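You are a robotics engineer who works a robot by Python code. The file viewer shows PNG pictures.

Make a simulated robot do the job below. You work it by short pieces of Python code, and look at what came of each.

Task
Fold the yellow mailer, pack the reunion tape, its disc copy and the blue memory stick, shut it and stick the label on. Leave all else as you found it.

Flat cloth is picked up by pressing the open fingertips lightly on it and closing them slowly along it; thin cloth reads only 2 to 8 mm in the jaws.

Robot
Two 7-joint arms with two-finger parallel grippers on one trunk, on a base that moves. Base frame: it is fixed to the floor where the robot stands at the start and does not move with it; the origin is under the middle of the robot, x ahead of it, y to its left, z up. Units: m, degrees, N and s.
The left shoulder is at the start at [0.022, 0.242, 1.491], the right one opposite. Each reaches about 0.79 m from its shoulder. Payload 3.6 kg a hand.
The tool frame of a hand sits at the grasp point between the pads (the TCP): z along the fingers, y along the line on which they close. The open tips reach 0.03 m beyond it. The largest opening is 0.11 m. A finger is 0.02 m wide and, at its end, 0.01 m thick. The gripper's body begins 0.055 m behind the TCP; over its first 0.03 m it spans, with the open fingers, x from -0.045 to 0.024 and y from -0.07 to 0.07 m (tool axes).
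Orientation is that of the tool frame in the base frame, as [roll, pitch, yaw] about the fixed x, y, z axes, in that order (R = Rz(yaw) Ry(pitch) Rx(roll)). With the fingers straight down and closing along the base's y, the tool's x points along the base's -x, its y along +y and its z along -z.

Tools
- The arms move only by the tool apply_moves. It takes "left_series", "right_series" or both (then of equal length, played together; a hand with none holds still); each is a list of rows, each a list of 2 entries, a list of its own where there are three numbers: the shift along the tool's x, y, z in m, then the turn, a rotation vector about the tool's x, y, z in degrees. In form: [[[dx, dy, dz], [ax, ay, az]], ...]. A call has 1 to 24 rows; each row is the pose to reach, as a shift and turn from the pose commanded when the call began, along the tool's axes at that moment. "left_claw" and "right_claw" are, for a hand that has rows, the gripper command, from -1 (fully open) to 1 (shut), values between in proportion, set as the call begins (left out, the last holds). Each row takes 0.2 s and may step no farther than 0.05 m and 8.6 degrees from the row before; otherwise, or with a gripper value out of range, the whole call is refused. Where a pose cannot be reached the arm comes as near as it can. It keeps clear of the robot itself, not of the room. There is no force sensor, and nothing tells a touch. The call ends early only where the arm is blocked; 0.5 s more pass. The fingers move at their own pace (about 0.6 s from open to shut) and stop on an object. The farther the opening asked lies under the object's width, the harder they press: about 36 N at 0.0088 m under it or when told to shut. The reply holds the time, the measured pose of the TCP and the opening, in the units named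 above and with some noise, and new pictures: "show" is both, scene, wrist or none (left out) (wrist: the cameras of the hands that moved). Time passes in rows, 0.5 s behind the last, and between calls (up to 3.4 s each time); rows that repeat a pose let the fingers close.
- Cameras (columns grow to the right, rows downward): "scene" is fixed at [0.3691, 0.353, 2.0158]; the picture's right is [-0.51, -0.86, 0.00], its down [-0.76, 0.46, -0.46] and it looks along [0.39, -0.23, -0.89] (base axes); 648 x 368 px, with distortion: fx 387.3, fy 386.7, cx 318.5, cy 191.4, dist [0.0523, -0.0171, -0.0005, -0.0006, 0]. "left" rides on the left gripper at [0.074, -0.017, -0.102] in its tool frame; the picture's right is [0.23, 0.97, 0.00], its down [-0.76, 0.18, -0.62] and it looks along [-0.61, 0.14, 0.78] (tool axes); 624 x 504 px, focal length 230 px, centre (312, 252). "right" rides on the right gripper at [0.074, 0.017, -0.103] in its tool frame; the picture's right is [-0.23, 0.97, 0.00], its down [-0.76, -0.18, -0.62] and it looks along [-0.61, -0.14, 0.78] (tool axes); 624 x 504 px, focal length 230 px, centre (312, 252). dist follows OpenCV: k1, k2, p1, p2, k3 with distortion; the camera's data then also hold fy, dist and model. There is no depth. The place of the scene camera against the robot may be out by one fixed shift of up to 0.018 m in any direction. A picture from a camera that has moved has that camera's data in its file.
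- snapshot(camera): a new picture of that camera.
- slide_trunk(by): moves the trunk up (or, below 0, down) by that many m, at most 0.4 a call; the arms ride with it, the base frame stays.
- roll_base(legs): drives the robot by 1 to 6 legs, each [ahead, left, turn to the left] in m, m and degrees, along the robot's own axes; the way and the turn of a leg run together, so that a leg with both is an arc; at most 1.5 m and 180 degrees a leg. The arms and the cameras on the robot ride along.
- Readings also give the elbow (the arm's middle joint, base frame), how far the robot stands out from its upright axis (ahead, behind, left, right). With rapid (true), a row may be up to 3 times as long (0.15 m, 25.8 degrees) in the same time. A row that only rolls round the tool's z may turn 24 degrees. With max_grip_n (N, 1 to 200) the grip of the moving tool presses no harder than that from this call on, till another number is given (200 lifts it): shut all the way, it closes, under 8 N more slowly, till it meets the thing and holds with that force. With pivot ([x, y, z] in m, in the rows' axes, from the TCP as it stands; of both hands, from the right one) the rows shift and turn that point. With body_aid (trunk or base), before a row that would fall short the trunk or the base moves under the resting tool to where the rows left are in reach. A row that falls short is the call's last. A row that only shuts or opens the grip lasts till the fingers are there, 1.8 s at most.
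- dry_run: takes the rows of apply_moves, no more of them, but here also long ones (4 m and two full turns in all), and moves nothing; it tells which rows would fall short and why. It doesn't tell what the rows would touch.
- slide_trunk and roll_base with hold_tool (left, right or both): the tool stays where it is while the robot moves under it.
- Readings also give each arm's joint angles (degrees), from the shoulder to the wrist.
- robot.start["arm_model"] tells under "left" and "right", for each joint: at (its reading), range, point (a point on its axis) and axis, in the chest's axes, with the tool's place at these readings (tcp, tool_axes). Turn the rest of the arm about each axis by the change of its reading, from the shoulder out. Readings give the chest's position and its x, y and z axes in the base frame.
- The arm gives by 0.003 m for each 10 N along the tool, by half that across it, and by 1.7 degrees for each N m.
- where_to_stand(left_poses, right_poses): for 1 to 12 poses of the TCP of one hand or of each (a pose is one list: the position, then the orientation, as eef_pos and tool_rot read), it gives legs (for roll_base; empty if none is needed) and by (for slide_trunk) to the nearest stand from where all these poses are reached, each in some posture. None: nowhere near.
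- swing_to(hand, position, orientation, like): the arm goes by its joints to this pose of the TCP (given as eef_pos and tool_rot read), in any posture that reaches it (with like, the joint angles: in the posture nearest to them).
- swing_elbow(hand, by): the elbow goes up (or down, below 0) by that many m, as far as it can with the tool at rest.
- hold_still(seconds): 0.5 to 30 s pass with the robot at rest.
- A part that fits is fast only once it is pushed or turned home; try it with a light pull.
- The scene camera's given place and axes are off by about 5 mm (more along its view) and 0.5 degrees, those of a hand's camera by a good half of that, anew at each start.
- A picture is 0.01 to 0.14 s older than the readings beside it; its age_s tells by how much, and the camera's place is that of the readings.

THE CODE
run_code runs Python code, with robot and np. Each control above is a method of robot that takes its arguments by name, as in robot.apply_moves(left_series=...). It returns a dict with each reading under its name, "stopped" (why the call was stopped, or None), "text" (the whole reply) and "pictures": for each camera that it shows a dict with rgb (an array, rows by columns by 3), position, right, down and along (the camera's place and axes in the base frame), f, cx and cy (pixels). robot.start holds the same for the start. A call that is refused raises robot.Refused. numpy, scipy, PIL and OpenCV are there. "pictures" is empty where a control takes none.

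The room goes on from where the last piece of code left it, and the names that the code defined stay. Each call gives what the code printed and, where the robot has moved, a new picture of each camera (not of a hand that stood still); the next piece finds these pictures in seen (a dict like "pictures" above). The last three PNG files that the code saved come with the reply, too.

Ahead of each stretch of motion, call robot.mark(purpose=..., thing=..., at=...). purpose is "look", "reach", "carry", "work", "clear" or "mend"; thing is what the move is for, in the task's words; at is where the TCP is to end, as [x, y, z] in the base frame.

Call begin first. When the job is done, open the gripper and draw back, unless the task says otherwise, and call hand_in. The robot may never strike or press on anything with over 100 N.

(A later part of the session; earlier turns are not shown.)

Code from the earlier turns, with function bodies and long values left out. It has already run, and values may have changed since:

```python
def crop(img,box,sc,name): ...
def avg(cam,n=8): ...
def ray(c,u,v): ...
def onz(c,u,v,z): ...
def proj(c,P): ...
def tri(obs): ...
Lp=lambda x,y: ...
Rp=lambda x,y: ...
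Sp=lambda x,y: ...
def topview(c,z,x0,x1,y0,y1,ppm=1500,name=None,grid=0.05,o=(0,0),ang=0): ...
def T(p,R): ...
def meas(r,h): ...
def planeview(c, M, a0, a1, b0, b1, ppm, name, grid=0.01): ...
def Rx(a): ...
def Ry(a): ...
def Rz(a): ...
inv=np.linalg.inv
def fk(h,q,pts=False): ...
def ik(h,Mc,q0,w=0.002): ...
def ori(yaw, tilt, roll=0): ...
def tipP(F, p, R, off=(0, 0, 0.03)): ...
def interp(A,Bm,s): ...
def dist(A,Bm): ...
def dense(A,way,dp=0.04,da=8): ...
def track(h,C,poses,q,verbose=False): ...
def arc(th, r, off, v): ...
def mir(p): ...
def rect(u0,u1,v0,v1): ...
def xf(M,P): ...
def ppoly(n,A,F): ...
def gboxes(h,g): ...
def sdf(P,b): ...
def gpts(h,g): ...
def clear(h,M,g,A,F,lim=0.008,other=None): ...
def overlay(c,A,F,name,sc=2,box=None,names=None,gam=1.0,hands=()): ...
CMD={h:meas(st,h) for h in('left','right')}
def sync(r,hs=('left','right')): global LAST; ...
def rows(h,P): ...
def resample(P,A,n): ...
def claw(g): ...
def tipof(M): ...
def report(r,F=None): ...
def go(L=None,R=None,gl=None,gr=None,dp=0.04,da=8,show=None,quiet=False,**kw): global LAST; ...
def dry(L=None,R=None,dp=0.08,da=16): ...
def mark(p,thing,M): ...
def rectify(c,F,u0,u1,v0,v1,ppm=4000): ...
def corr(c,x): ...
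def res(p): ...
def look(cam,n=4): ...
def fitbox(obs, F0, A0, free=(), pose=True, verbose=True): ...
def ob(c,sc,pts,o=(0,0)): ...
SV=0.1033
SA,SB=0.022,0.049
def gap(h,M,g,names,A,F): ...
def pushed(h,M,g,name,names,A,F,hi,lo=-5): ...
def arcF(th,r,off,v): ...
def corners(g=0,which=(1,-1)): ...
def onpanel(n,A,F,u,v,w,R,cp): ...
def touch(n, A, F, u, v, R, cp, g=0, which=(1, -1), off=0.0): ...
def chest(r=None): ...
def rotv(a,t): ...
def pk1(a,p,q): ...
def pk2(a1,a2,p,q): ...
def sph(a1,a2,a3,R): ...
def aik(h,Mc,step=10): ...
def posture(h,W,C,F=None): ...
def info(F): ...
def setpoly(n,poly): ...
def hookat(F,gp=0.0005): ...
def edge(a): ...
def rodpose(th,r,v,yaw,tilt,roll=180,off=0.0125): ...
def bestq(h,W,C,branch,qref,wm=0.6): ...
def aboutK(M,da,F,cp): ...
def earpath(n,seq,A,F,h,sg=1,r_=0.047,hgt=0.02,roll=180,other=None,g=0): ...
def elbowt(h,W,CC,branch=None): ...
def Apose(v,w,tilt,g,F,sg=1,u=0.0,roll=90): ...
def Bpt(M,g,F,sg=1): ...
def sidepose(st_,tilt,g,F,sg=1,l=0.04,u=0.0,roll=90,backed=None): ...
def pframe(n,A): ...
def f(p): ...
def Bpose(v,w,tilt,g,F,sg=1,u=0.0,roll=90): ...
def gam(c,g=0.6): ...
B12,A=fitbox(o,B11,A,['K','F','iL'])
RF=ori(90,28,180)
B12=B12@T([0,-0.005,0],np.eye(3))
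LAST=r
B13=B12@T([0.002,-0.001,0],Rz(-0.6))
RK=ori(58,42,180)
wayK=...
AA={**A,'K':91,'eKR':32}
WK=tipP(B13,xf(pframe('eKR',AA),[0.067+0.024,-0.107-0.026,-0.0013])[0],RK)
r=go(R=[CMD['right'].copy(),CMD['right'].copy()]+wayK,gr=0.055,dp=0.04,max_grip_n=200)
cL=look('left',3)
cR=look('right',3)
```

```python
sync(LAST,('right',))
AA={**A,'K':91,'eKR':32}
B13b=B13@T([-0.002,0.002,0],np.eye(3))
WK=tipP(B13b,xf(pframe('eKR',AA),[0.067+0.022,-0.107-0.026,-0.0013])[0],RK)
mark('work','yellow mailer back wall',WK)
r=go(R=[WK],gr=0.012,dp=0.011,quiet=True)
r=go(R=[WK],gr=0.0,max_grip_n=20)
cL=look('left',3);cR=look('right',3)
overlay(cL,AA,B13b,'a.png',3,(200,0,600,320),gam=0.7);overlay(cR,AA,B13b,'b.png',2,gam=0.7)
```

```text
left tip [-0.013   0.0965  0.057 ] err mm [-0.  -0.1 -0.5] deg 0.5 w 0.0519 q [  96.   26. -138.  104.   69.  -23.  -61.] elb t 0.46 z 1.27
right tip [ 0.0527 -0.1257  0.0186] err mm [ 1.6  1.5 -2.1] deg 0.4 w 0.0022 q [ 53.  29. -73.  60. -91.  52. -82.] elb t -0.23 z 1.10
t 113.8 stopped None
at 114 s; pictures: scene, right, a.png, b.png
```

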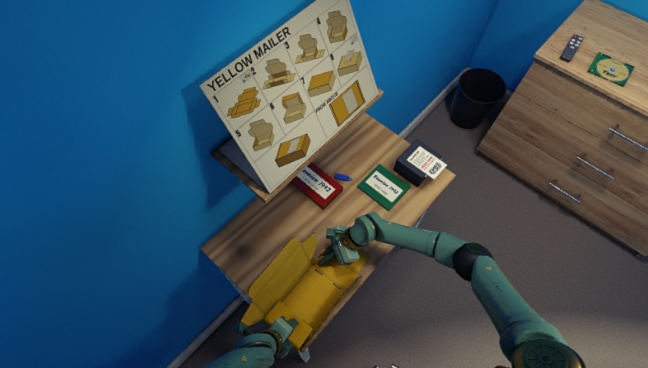

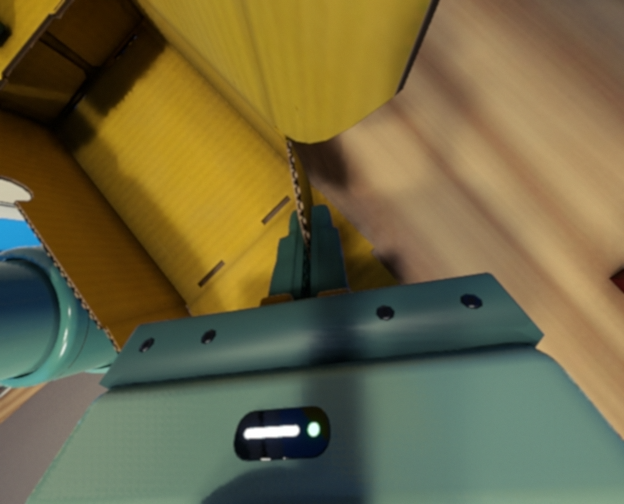

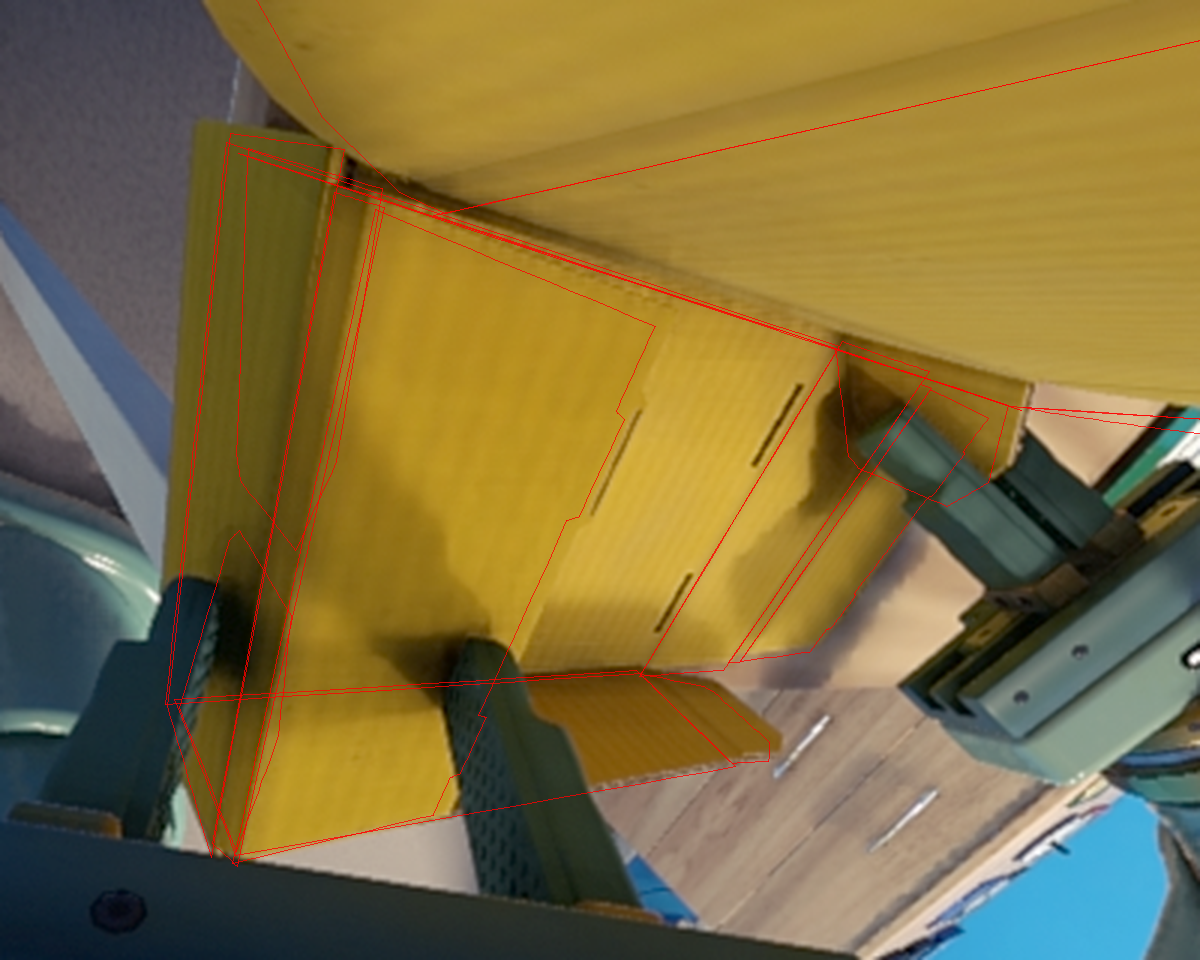

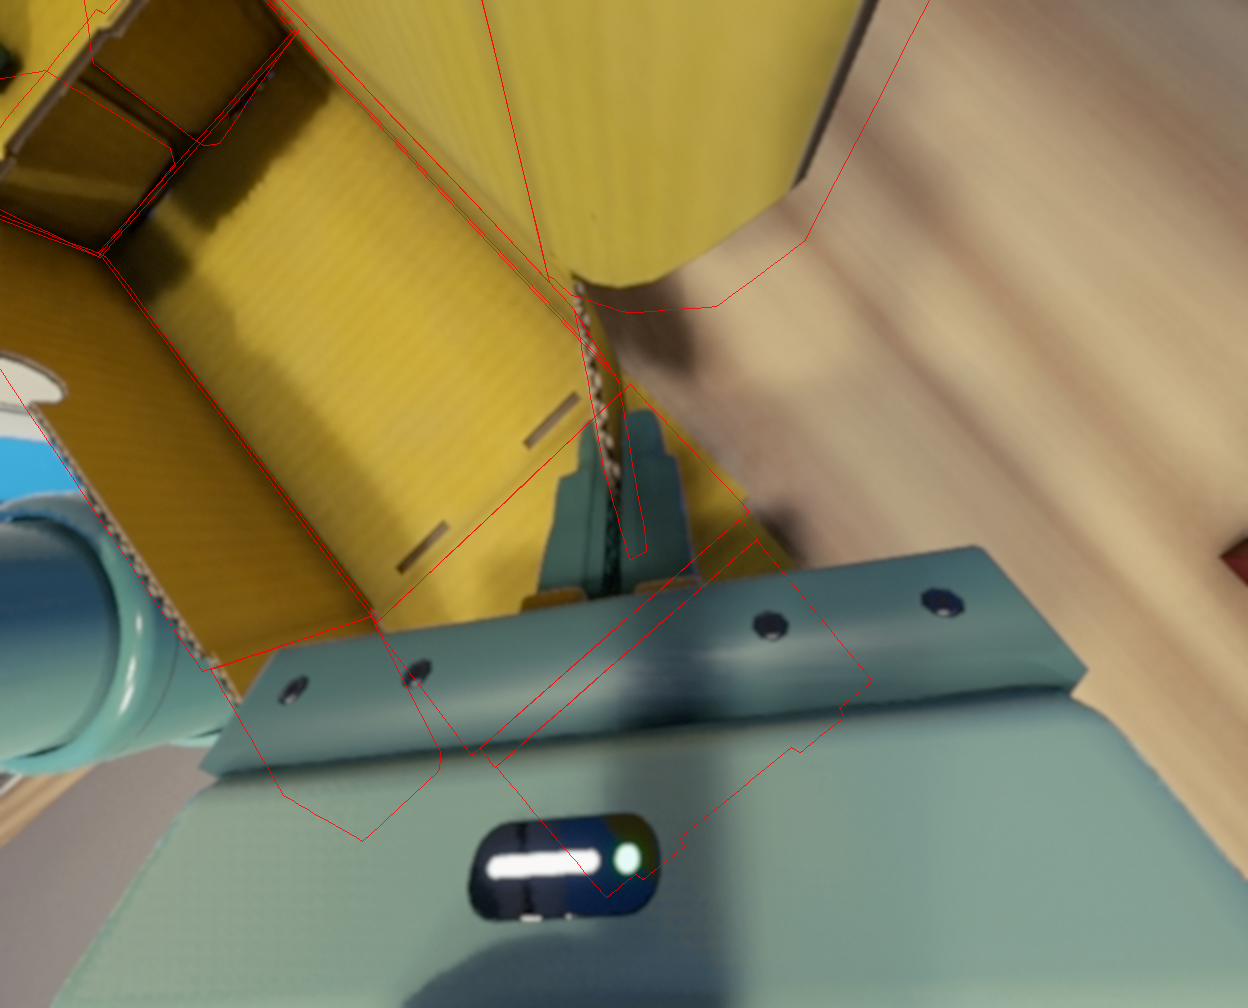

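```python
o=ob(cL,3,[(801,385,'base',SB,-SV),(755,465,'base',SA,-SV),(690,574,'base',-SA,-SV),(657,631,'base',-SB,-SV),(198,122,'base',.0685,.1125)],(200,0))+ob(cR,2,[(577,396,'base',SB,-SV),(528,445,'base',SA,-SV),(446,525,'base',-SA,-SV),(400,570,'base',-SB,-SV),(33,405,'F',-.1285,-.010),(578,275,'K',.13,-.107)])
B14,A=fitbox(o,B13b,{**AA,'F':88,'K':89},['F','K']);BOX=B14
Mm=meas(LAST,'left');print(xf(inv(B14)@Mm,corners(0.052))[:4])
def err(h,r=None):
    r=r or LAST;return (tipof(meas(r,h))-tipof(CMD[h]))*1000
def guarded(h,way,lim=6,dp=0.006,da=5,g=None,F=None,**kw):
    F=BOX if F is None else F
    for i,M in enumerate(dense(CMD[h],way,dp,da)):
        r=go(**{'L' if h=='left' else 'R':[M],'gl' if h=='left' else 'gr':g},quiet=True,**kw);e=err(h)
        print(i,xf(inv(F),tipof(M))[0],(F[:3,:3].T@e).round(1),r[h+'_width'])
        if np.linalg.norm(e)>lim: print('guard');return False
    return True
U_=-0.012
W1=Bpose(0.1135,0.034,20,0.046,B14,u=U_);print(xf(inv(B14)@W1,corners(0.046))[:4])
mark('work','yellow mailer left side wall',W1)
ok=guarded('left',[W1],dp=0.008,g=0.046,max_grip_n=12)
cL=look('left',3);cR=look('right',3)
A.update(oL=90,sL=60,iL=55,eFL=92,eKL=92)
overlay(cL,A,B14,'a.png',3,(200,0,600,320),gam=0.7,names=['oL','sL','iL','base']);overlay(cR,A,B14,'b.png',5,(0,0,200,160),gam=0.6,names=['oL','sL','iL','eFL','eKL'])
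```

```text
shift [0.0018 0.0026 1.0058] {'F': 85.4, 'K': 88.7} res [-1.9  1.  -1.8  0.7 -1.1  0.6 -1.1  0.6 -1.   0.2  1.9 -0.7  0.9 -0.2  1.8 -0.7  1.   0.2 -0.8 -0.6  1.   1. ]
[[-0.0203  0.0682  0.0696]
 [-0.0203  0.061   0.0731]
 [-0.0201  0.1169  0.0463]
 [-0.02    0.1241  0.0429]]
[[-0.021   0.0693  0.0501]
 [-0.021   0.0618  0.0528]
 [-0.021   0.1144  0.0337]
 [-0.021   0.122   0.0309]]
0 [-0.0116  0.0918  0.0492] [-1.2 -0.2  0.6] 0.0464
1 [-0.012   0.0915  0.0409] [-0.7  0.7 -0.7] 0.0461
at 116 s; pictures: scene, left, a.png, b.png
```

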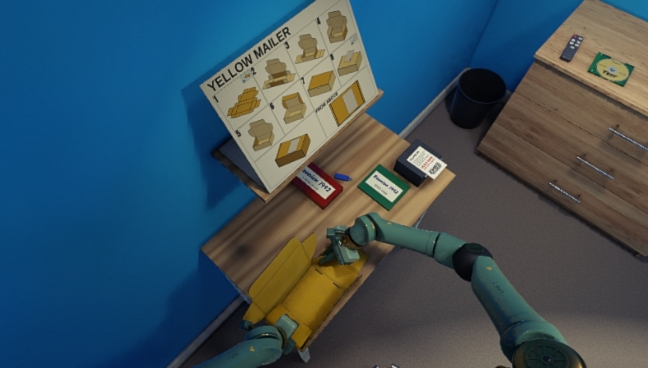

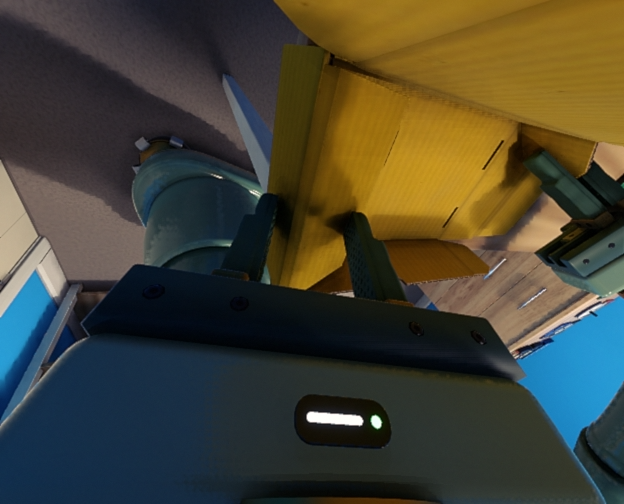

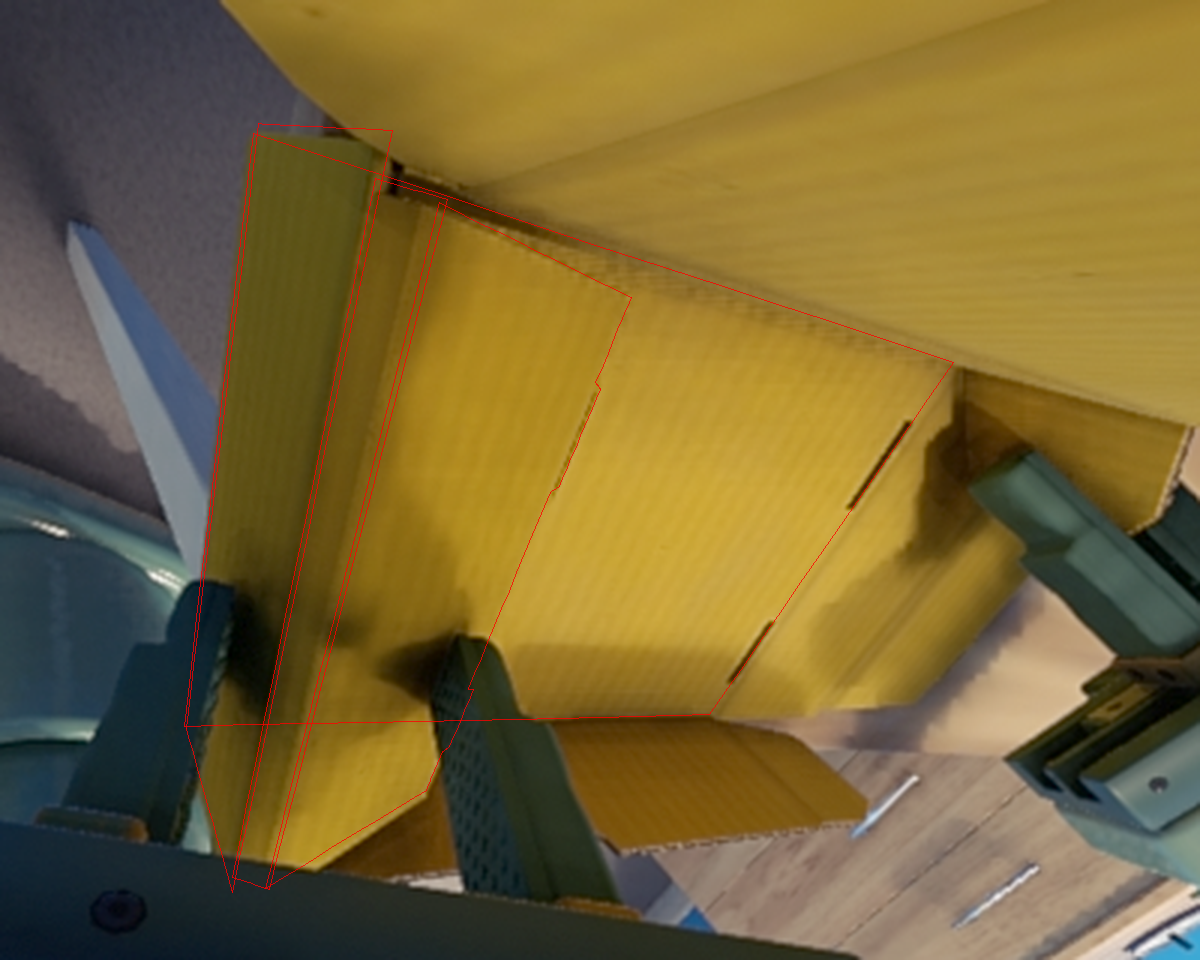

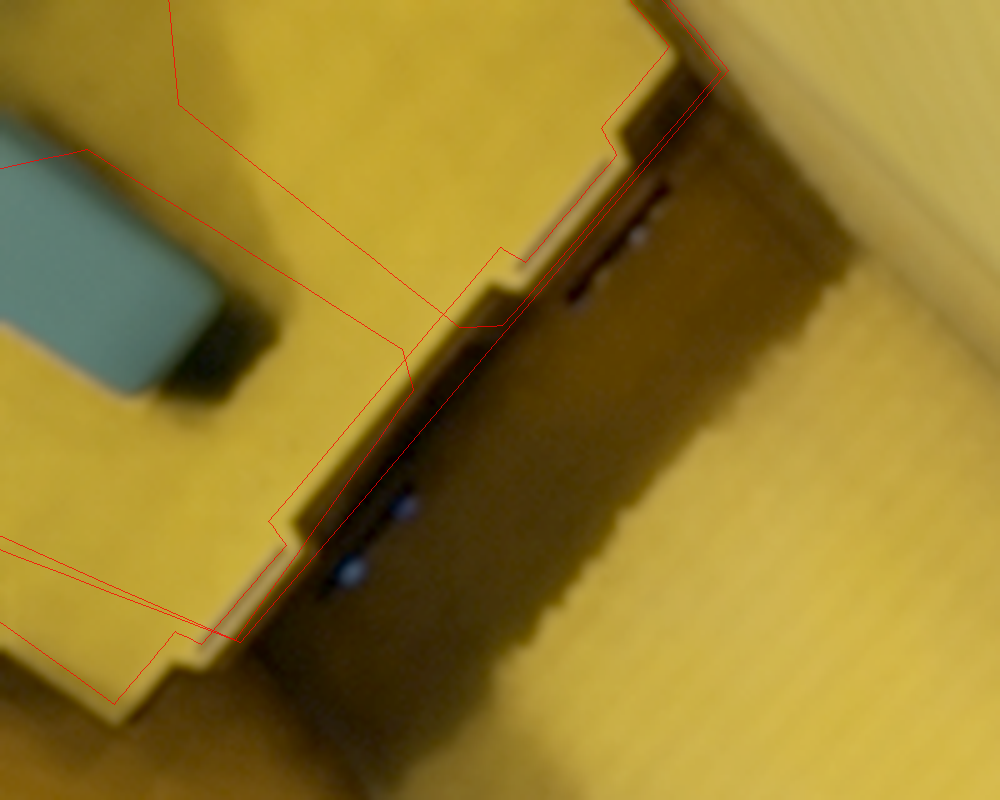

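```python
import inspect
print(A)
print(np.round(BOX,4))
print({k:np.round(v,4) for k,v in CMD.items()})
cs=look('scene',3); cl=look('left',3); cr=look('right',3)
from PIL import Image
Image.fromarray(cs['rgb'].astype('uint8')).resize((1296,736)).save('s.png')
Image.fromarray(cl['rgb'].astype('uint8')).resize((1248,1008)).save('l.png')
Image.fromarray(cr['rgb'].astype('uint8')).resize((1248,1008)).save('r.png')
```

```text
{'F': np.float64(85.41776817256046), 'eFR': -11, 'eFL': 92, 'K': np.float64(88.74076878789278), 'lid': np.float64(-13.391949536635774), 'eKL': 92, 'eKR': 32, 'oL': 90, 'sL': 60, 'iL': 55}
[[ 0.9371 -0.349   0.      0.592 ]
 [ 0.349   0.9371  0.      0.2613]
 [ 0.      0.      1.      0.8043]
 [ 0.      0.      0.      1.    ]]
{'left': array([[ 0.9371,  0.328 ,  0.1194,  0.5452],
       [ 0.349 , -0.8806, -0.3205,  0.3525],
       [-0.    ,  0.342 , -0.9397,  0.8734],
       [ 0.    ,  0.    ,  0.    ,  1.    ]]), 'right': array([[ 0.1618,  0.976 ,  0.1457,  0.6798],
       [ 0.7253, -0.2177,  0.6531,  0.1345],
       [ 0.6691,  0.    , -0.7431,  0.8474],
       [ 0.    ,  0.    ,  0.    ,  1.    ]])}
at 116 s; pictures: s.png, l.png, r.png
```

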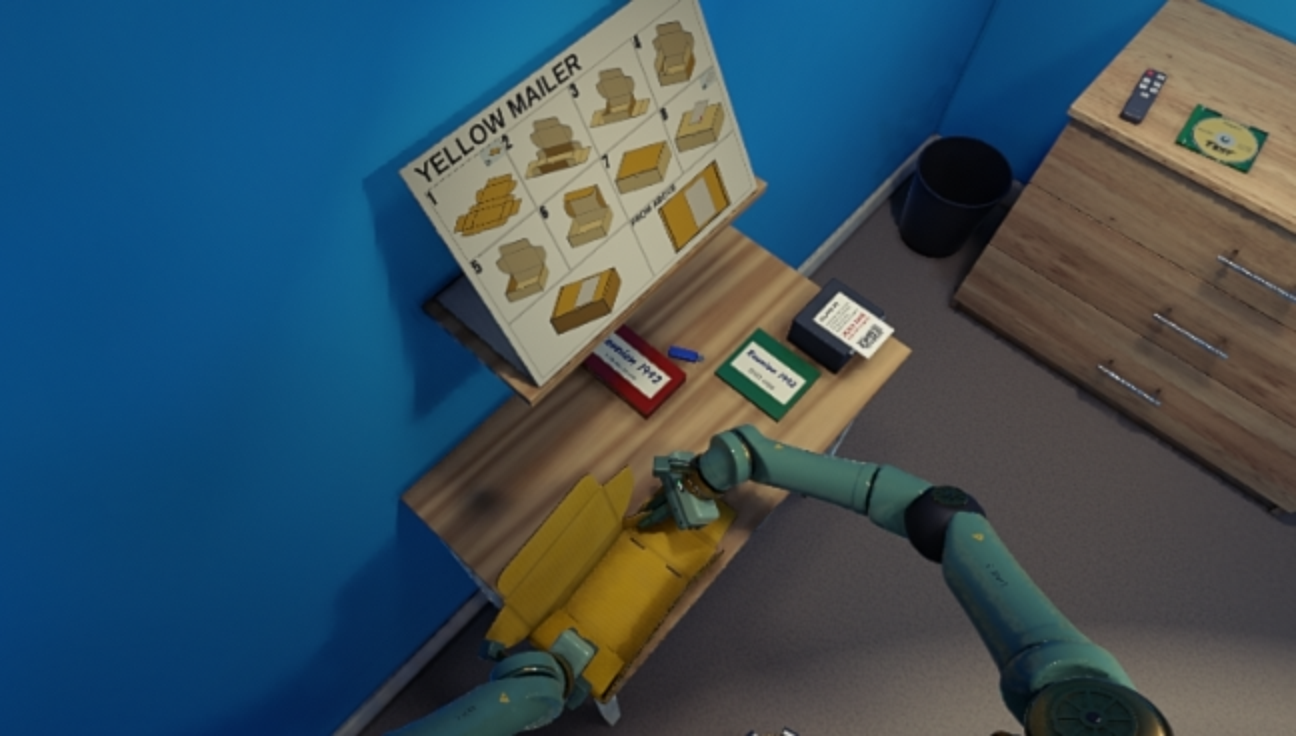

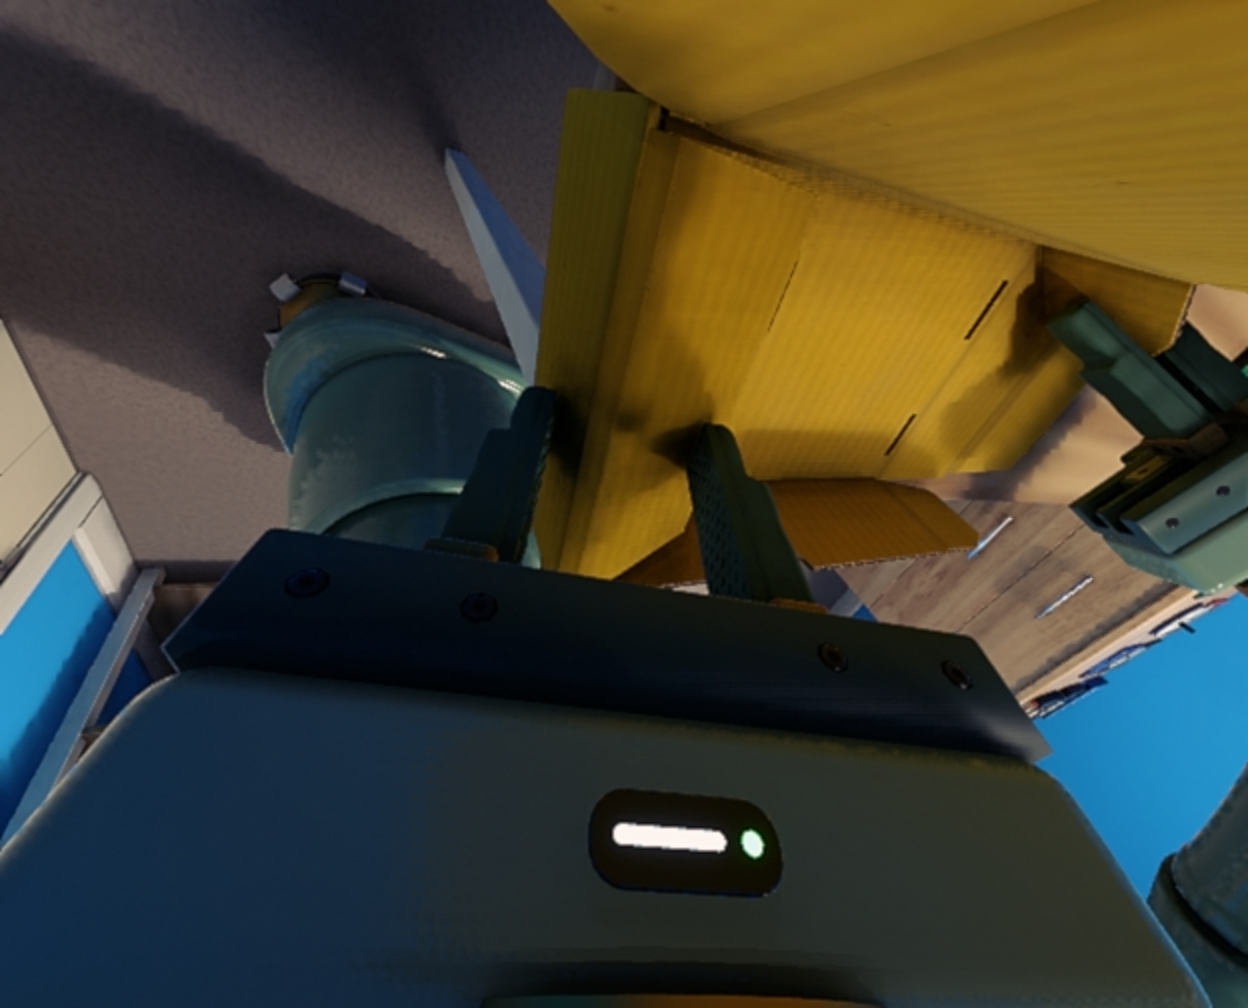

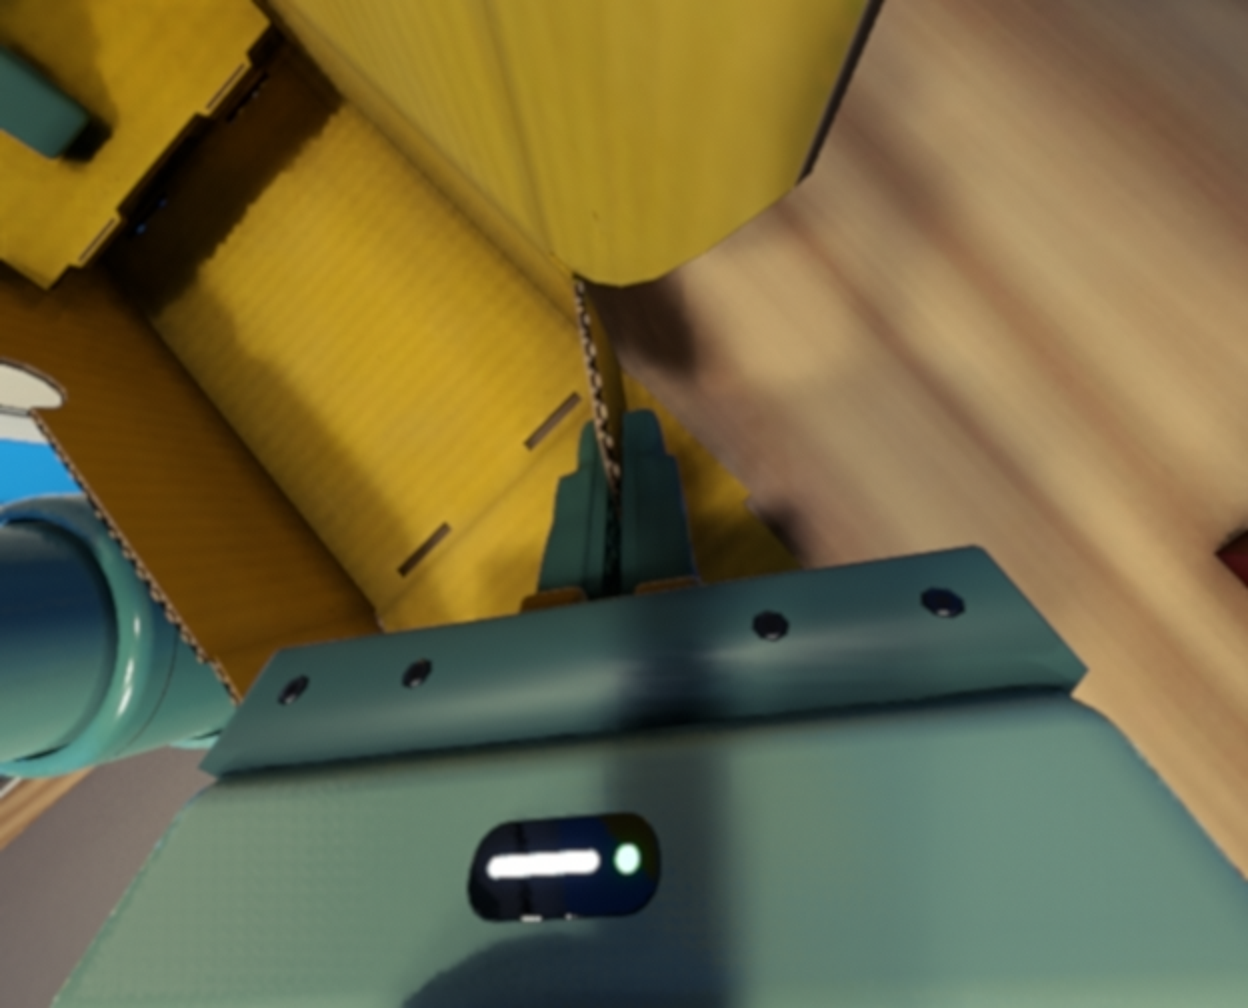

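```python
def tips(M,g,F):
    out=[]
    for s in (1,-1):
        p=inv(F)@M@np.array([0,s*g/2,0.03,1]); out.append(np.round(p[:3],4))
    return out
for (v,w,t,g) in [(0.1135,0.034,20,0.046),(0.1135,0.030,7,0.034),(0.113,0.026,0,0.02),(0.112,0.026,0,0.011)]:
    M=Bpose(v,w,t,g,B14,u=U_)
    print(v,w,t,g,tips(M,g,B14), np.round((inv(B14)@M)[:3,3],4), clear('left',M,g,A,B14))
print(err('left'),err('right'))
print(LAST.keys())
print(corners(0.02))
```

```text
0.1135 0.034 20 0.046 [array([-0.012 ,  0.0699,  0.0488]), array([-0.012 ,  0.1132,  0.0331])] [-0.012   0.1018  0.0691] ['eFL/tip- 6', 'wL/cam -2', 'oL/tip- 2', 'iL/tip+ -3']
0.1135 0.03 7 0.034 [array([-0.012 ,  0.0796,  0.0332]), array([-0.012 ,  0.1134,  0.029 ])] [-0.012   0.1002  0.0609] ['eFL/tip- 7', 'wL/cam -1', 'oL/tip- 2', 'sL/fin- 6', 'iL/tip+ -4']
0.113 0.026 0 0.02 [array([-0.012,  0.093,  0.025]), array([-0.012,  0.113,  0.025])] [-0.012  0.103  0.055] ['lid/cam 2', 'eFL/tip- 6', 'wL/cam -1', 'oL/fin- 2', 'sL/fin- 1', 'iL/fin+ -5']
0.112 0.026 0 0.011 [array([-0.012,  0.101,  0.025]), array([-0.012,  0.112,  0.025])] [-0.012   0.1065  0.055 ] ['lid/cam 5', 'eFL/tip+ 2', 'eKL/tip+ 6', 'wL/cam -1', 'oL/fin- 1', 'sL/fin+ -0', 'iL/fin+ -7']
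[-0.8666  0.4622 -0.7235] [ 0.2513  2.3765 -2.3899]
dict_keys(['stopped', 'text', 't', 'left_eef_pos', 'left_tool_rot', 'left_width', 'left_joint angles', 'left_elbow', 'right_eef_pos', 'right_tool_rot', 'right_width', 'right_joint angles', 'right_elbow', "left joints allow a turn about the tool's z of", 'trunk travel left (down, up)', 'robot x, y, heading', 'stands out', 'chest position', 'chest axes', 'pictures'])
[[-0.009  0.011  0.029]
 [-0.009  0.019  0.029]
 [-0.009 -0.011  0.029]
 [-0.009 -0.019  0.029]
 [ 0.009  0.011  0.029]
 [ 0.009  0.019  0.029]
 [ 0.009 -0.011  0.029]
 [ 0.009 -0.019  0.029]]
at 116 s; pictures: none, as the robot has not moved
```

```python
M1=Bpose(0.1135,0.030,7,0.034,B14,u=U_)
M2=Bpose(0.113,0.026,0,0.020,B14,u=U_)
mark('work','mailer left inner wall',M2)
r=go(L=[M1],gl=0.034,dp=0.005,da=3.5,max_grip_n=12)
e=err('left');print((B14[:3,:3].T@e).round(1),r['left_width'])
if np.linalg.norm(e)<5:
    r=go(L=[M2],gl=0.020,dp=0.003,da=2.4,max_grip_n=12)
    e=err('left');print((B14[:3,:3].T@e).round(1),r['left_width'])
```

```text
left tip [-0.0132  0.0967  0.0303] err mm [-1.2  0.2 -0.8] deg 0.8 w 0.0334 q [  93.   16. -134.   95.   94.  -46.  -66.] elb t 0.41 z 1.26
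right tip [ 0.0501 -0.1301  0.0184] err mm [ 1.1  2.6 -2.4] deg 0.1 w 0.0022 q [ 53.  29. -73.  60. -91.  52. -82.] elb t -0.23 z 1.10
t 116.8 stopped None
[-1.2  0.2 -0.8] 0.0334
left tip [-0.0132  0.1031  0.0247] err mm [-1.2  0.1 -0.3] deg 0.7 w 0.0208 q [  89.   14. -130.   91.   99.  -58.  -65.] elb t 0.40 z 1.24
right tip [ 0.0498 -0.1304  0.0183] err mm [ 0.8  2.2 -2.5] deg 0.2 w 0.0022 q [ 53.  29. -73.  60. -91.  52. -82.] elb t -0.22 z 1.10
t 118.0 stopped None
[-1.2  0.1 -0.3] 0.0208
at 118 s; pictures: scene, left
```

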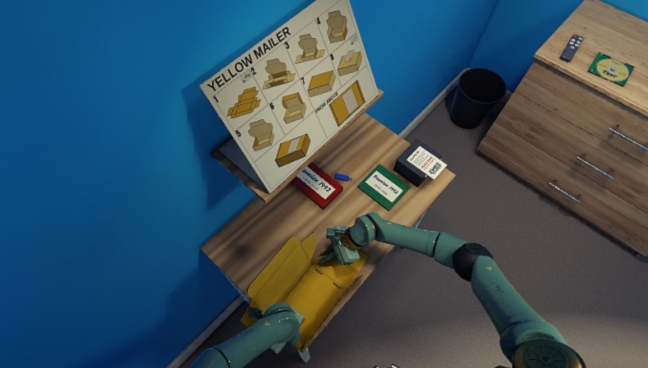

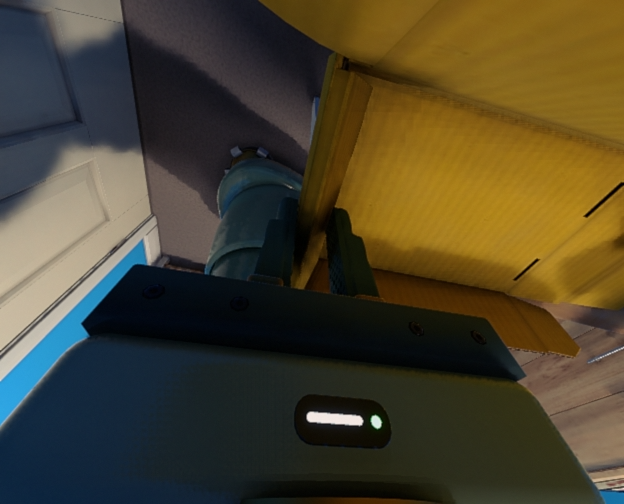

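```python
cr=look('right',4); cl=look('left',4)
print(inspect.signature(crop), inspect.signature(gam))
def zoom(c,box,sc,name,g=1.0):
    im=c['rgb'].astype(float)
    im=255*(np.clip(im,0,255)/255)**g
    x0,y0,x1,y1=box
    Image.fromarray(im[y0:y1,x0:x1].astype('uint8')).resize((int((x1-x0)*sc),int((y1-y0)*sc)),Image.BICUBIC).save(name)
zoom(cr,(0,0,240,220),5,'r.png',0.6)
zoom(cl,(250,20,450,320),4,'l.png',0.6)
```

```text
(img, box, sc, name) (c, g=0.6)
at 118 s; pictures: r.png, l.png
```

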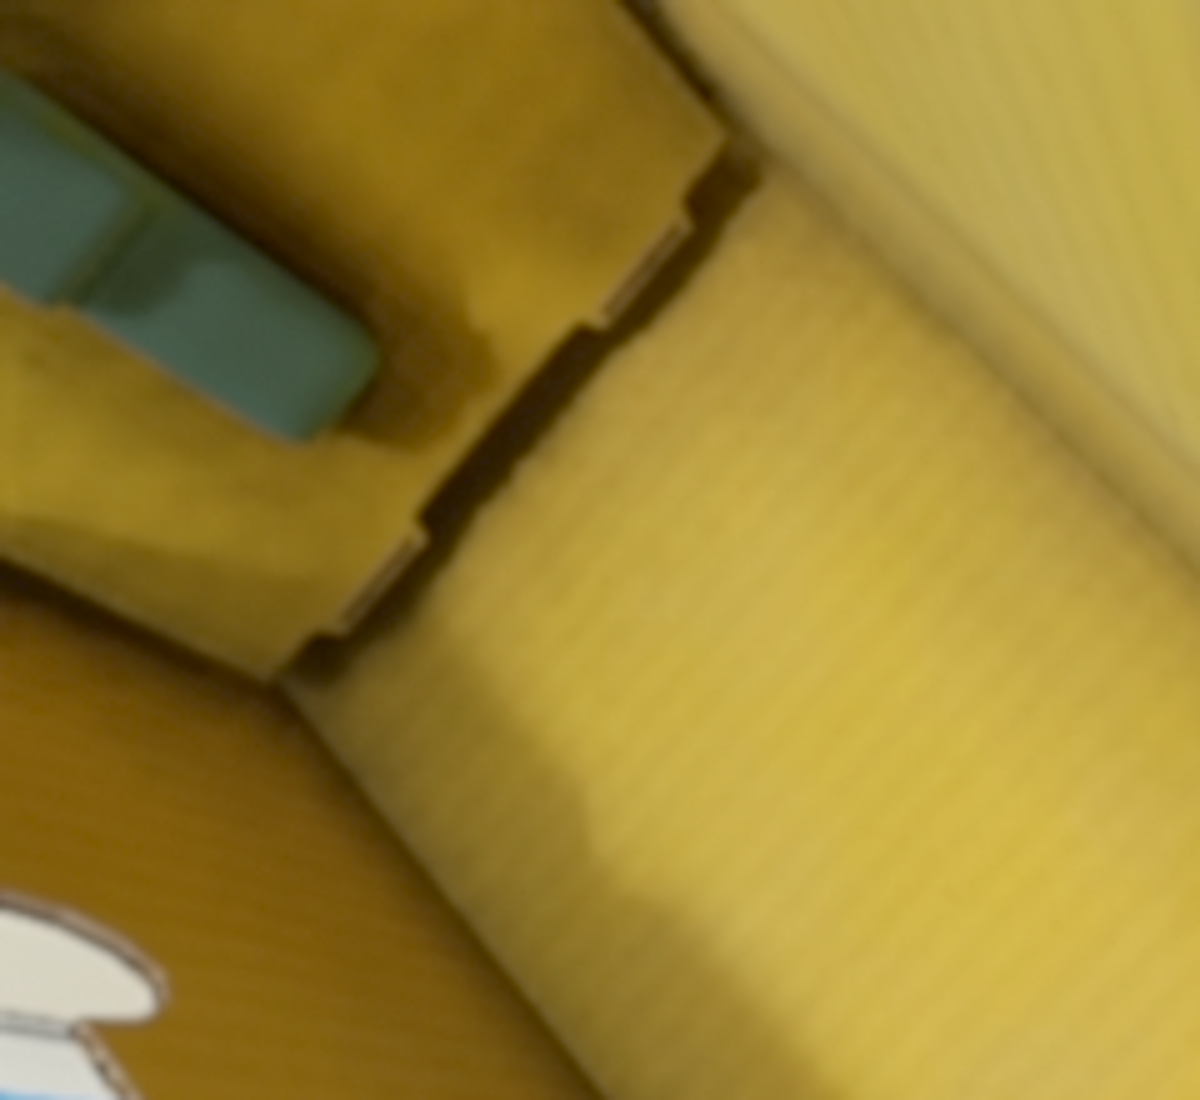

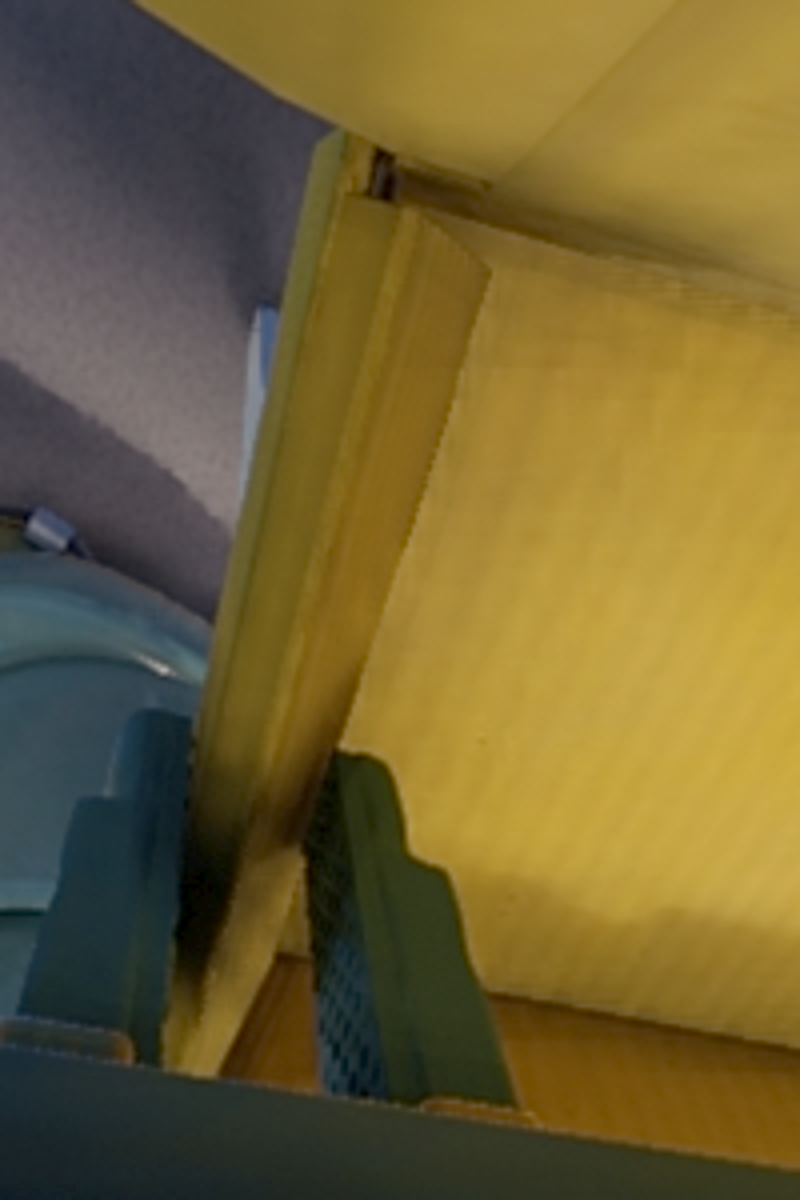

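```python
M3=Bpose(0.112,0.024,0,0.011,B14,u=U_)
mark('work','mailer left inner wall',M3)
r=go(L=[M3],gl=0.004,dp=0.0012,da=2.4,max_grip_n=12)
e=err('left');print((B14[:3,:3].T@e).round(1),r['left_width'])
cr=look('right',4); cl=look('left',4)
zoom(cr,(0,0,240,220),5,'r.png',0.6)
zoom(cl,(250,20,450,320),4,'l.png',0.6)
```

```text
left tip [-0.0138  0.1065  0.0232] err mm [-1.8  0.   0.2] deg 0.5 w 0.014 q [  87.   16. -127.   92.   96.  -61.  -64.] elb t 0.41 z 1.23
right tip [ 0.0498 -0.1307  0.0182] err mm [ 0.8  2.  -2.6] deg 0.1 w 0.0022 q [ 53.  29. -73.  60. -91.  52. -82.] elb t -0.23 z 1.10
t 119.4 stopped None
[-1.8  0.   0.2] 0.014
at 119 s; pictures: scene, left, r.png, l.png
```

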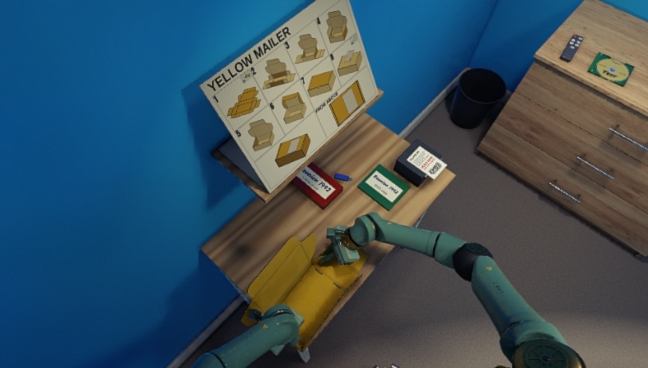

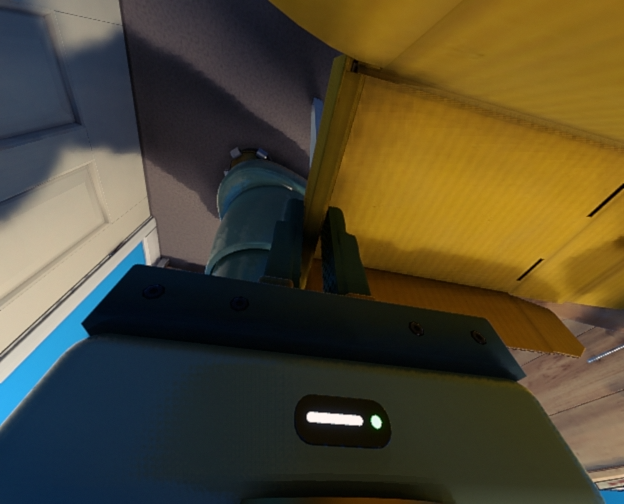

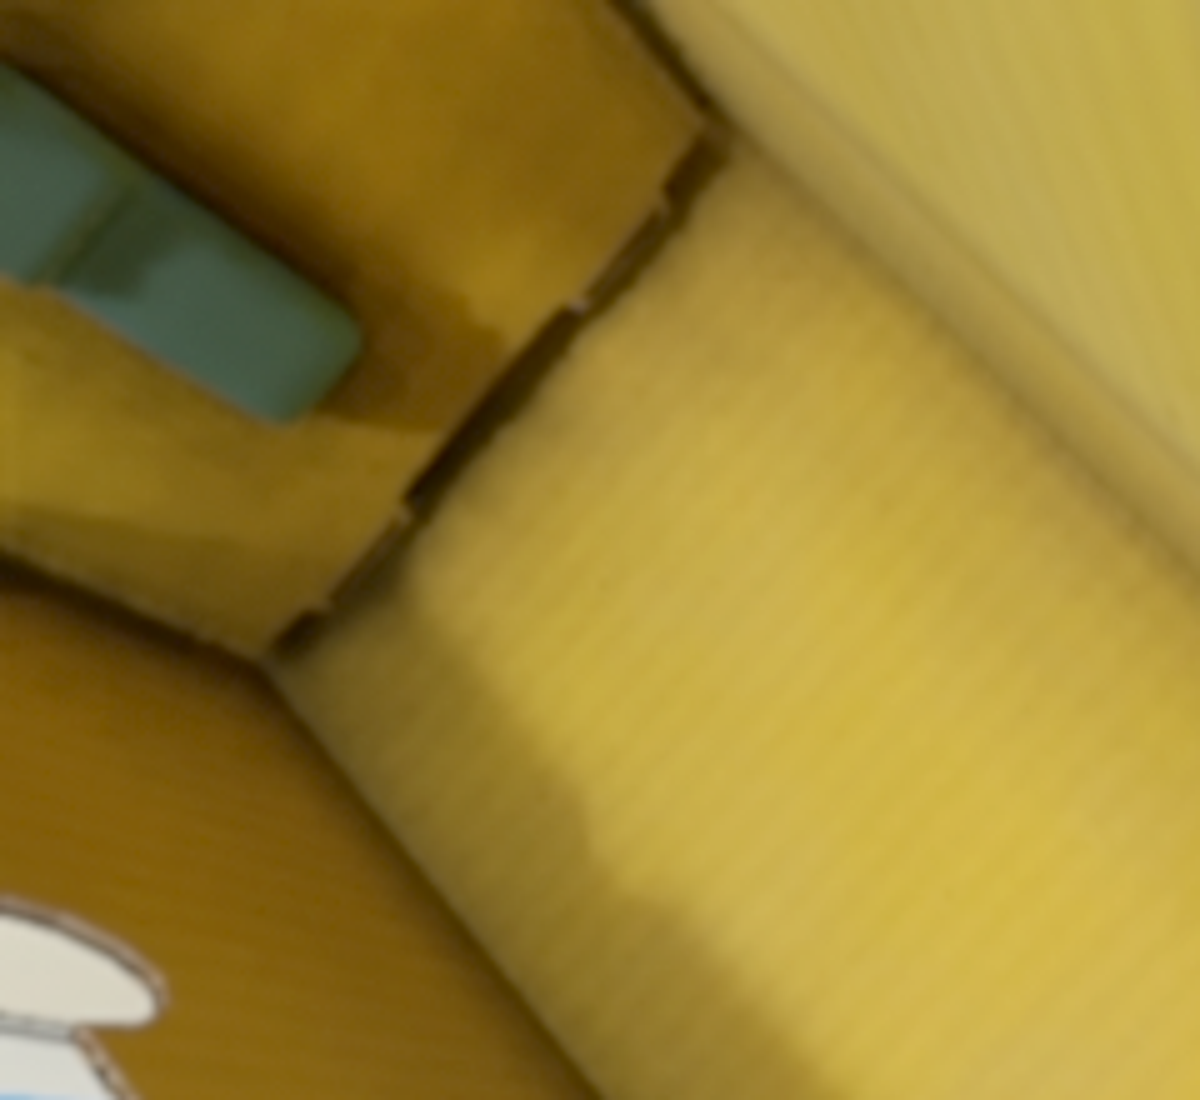

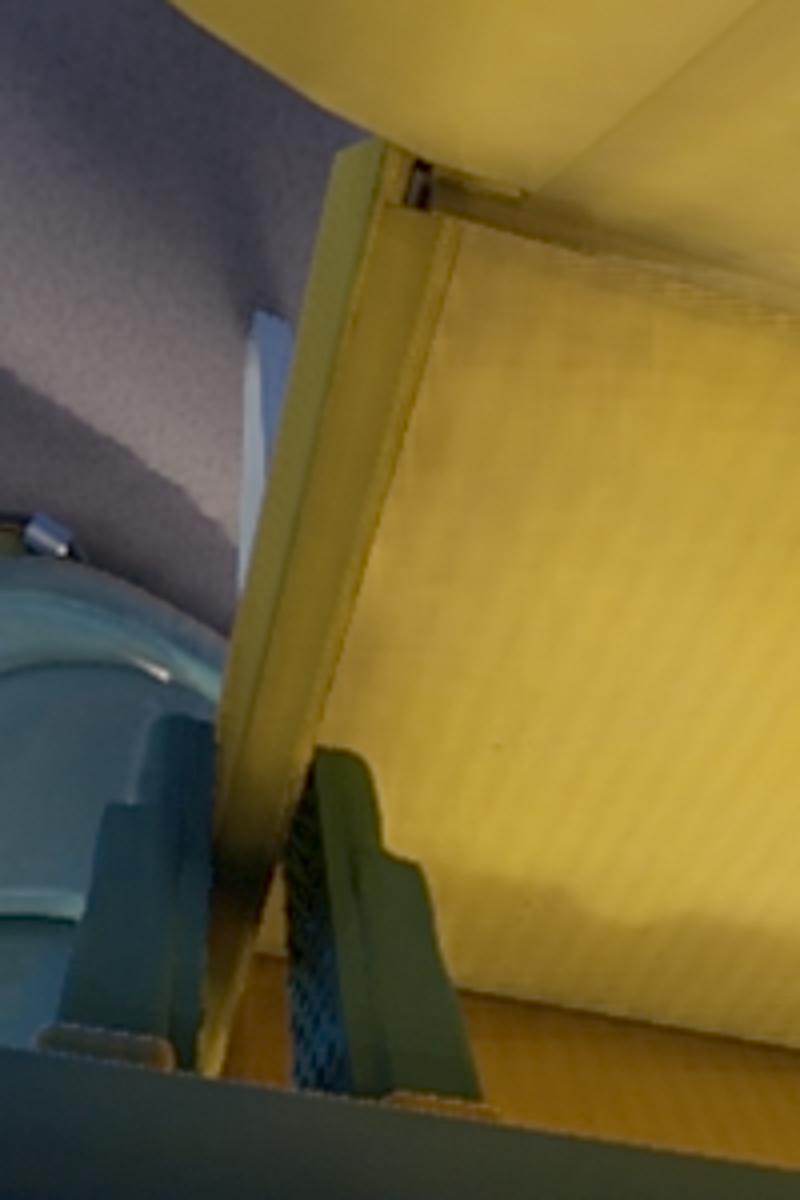

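```python
print(LAST['text'])
M4=Bpose(0.112,0.023,0,0.011,B14,u=U_)
r=go(L=[M4,M4,M4],gl=0.0,dp=0.0012,da=2.4,max_grip_n=22)
e=err('left');print((B14[:3,:3].T@e).round(1),r['left_width'])
print(r['text'])
cr=look('right',4); cl=look('left',4)
zoom(cr,(0,0,240,220),5,'r.png',0.6)
zoom(cl,(250,20,450,320),4,'l.png',0.6)
```

```text
t: 119.4
left_eef_pos: [0.542, 0.3562, 0.8575]
left_tool_rot: [-179.7, 0.2, 20.8]
left_width: 0.014
left_joint angles: [87.1, 16.4, -126.9, 91.7, 96.5, -60.7, -64.2]
left_elbow: [0.4721, 0.5656, 1.2324]
right_eef_pos: [0.6799, 0.1367, 0.8448]
right_tool_rot: [-179.9, -41.9, 77.3]
right_width: 0.0022
right_joint angles: [53.2, 29.0, -72.9, 59.8, -91.0, 51.9, -82.2]
right_elbow: [0.4206, -0.109, 1.1032]
left joints allow a turn about the tool's z of: [100.0, -240.0]
trunk travel left (down, up): [-0.399, 0.364]
robot x, y, heading: [0.1374, 0.2523, 2.3]
stands out: [0.589, 0.306, 0.381, 0.442]
chest position: [0.1621, 0.2491, 1.2871]
chest axes: [[0.9966, 0.039, -0.073], [-0.0391, 0.9992, 0.0002], [0.073, 0.0026, 0.9973]]
left tip [-0.0138  0.1077  0.0229] err mm [-1.8  1.2  0.9] deg 0.4 w 0.0112 q [  87.   16. -127.   92.   96.  -61.  -64.] elb t 0.41 z 1.23
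right tip [ 0.0511 -0.133   0.0185] err mm [ 2.1 -0.3 -2.3] deg 0.2 w 0.0022 q [ 53.  29. -73.  60. -91.  52. -82.] elb t -0.23 z 1.10
t 120.2 stopped None
[-1.8  1.2  0.9] 0.0112
t: 120.2
left_eef_pos: [0.5415, 0.3573, 0.8572]
left_tool_rot: [-179.8, 0.1, 20.7]
left_width: 0.0112
left_joint angles: [87.0, 16.5, -126.9, 91.7, 96.4, -60.6, -64.4]
left_elbow: [0.4712, 0.5698, 1.2312]
right_eef_pos: [0.6819, 0.135, 0.8451]
right_tool_rot: [-179.9, -41.9, 77.2]
right_width: 0.0022
right_joint angles: [53.1, 29.1, -72.8, 59.7, -91.0, 51.8, -82.1]
right_elbow: [0.4206, -0.109, 1.1032]
left joints allow a turn about the tool's z of: [100.0, -240.0]
trunk travel left (down, up): [-0.399, 0.364]
robot x, y, heading: [0.1374, 0.2523, 2.3]
stands out: [0.589, 0.306, 0.381, 0.442]
chest position: [0.1619, 0.2495, 1.2871]
chest axes: [[0.9966, 0.0391, -0.0729], [-0.0392, 0.9992, 0.0], [0.0728, 0.0029, 0.9973]]
at 122 s; pictures: scene, left, r.png, l.png
```

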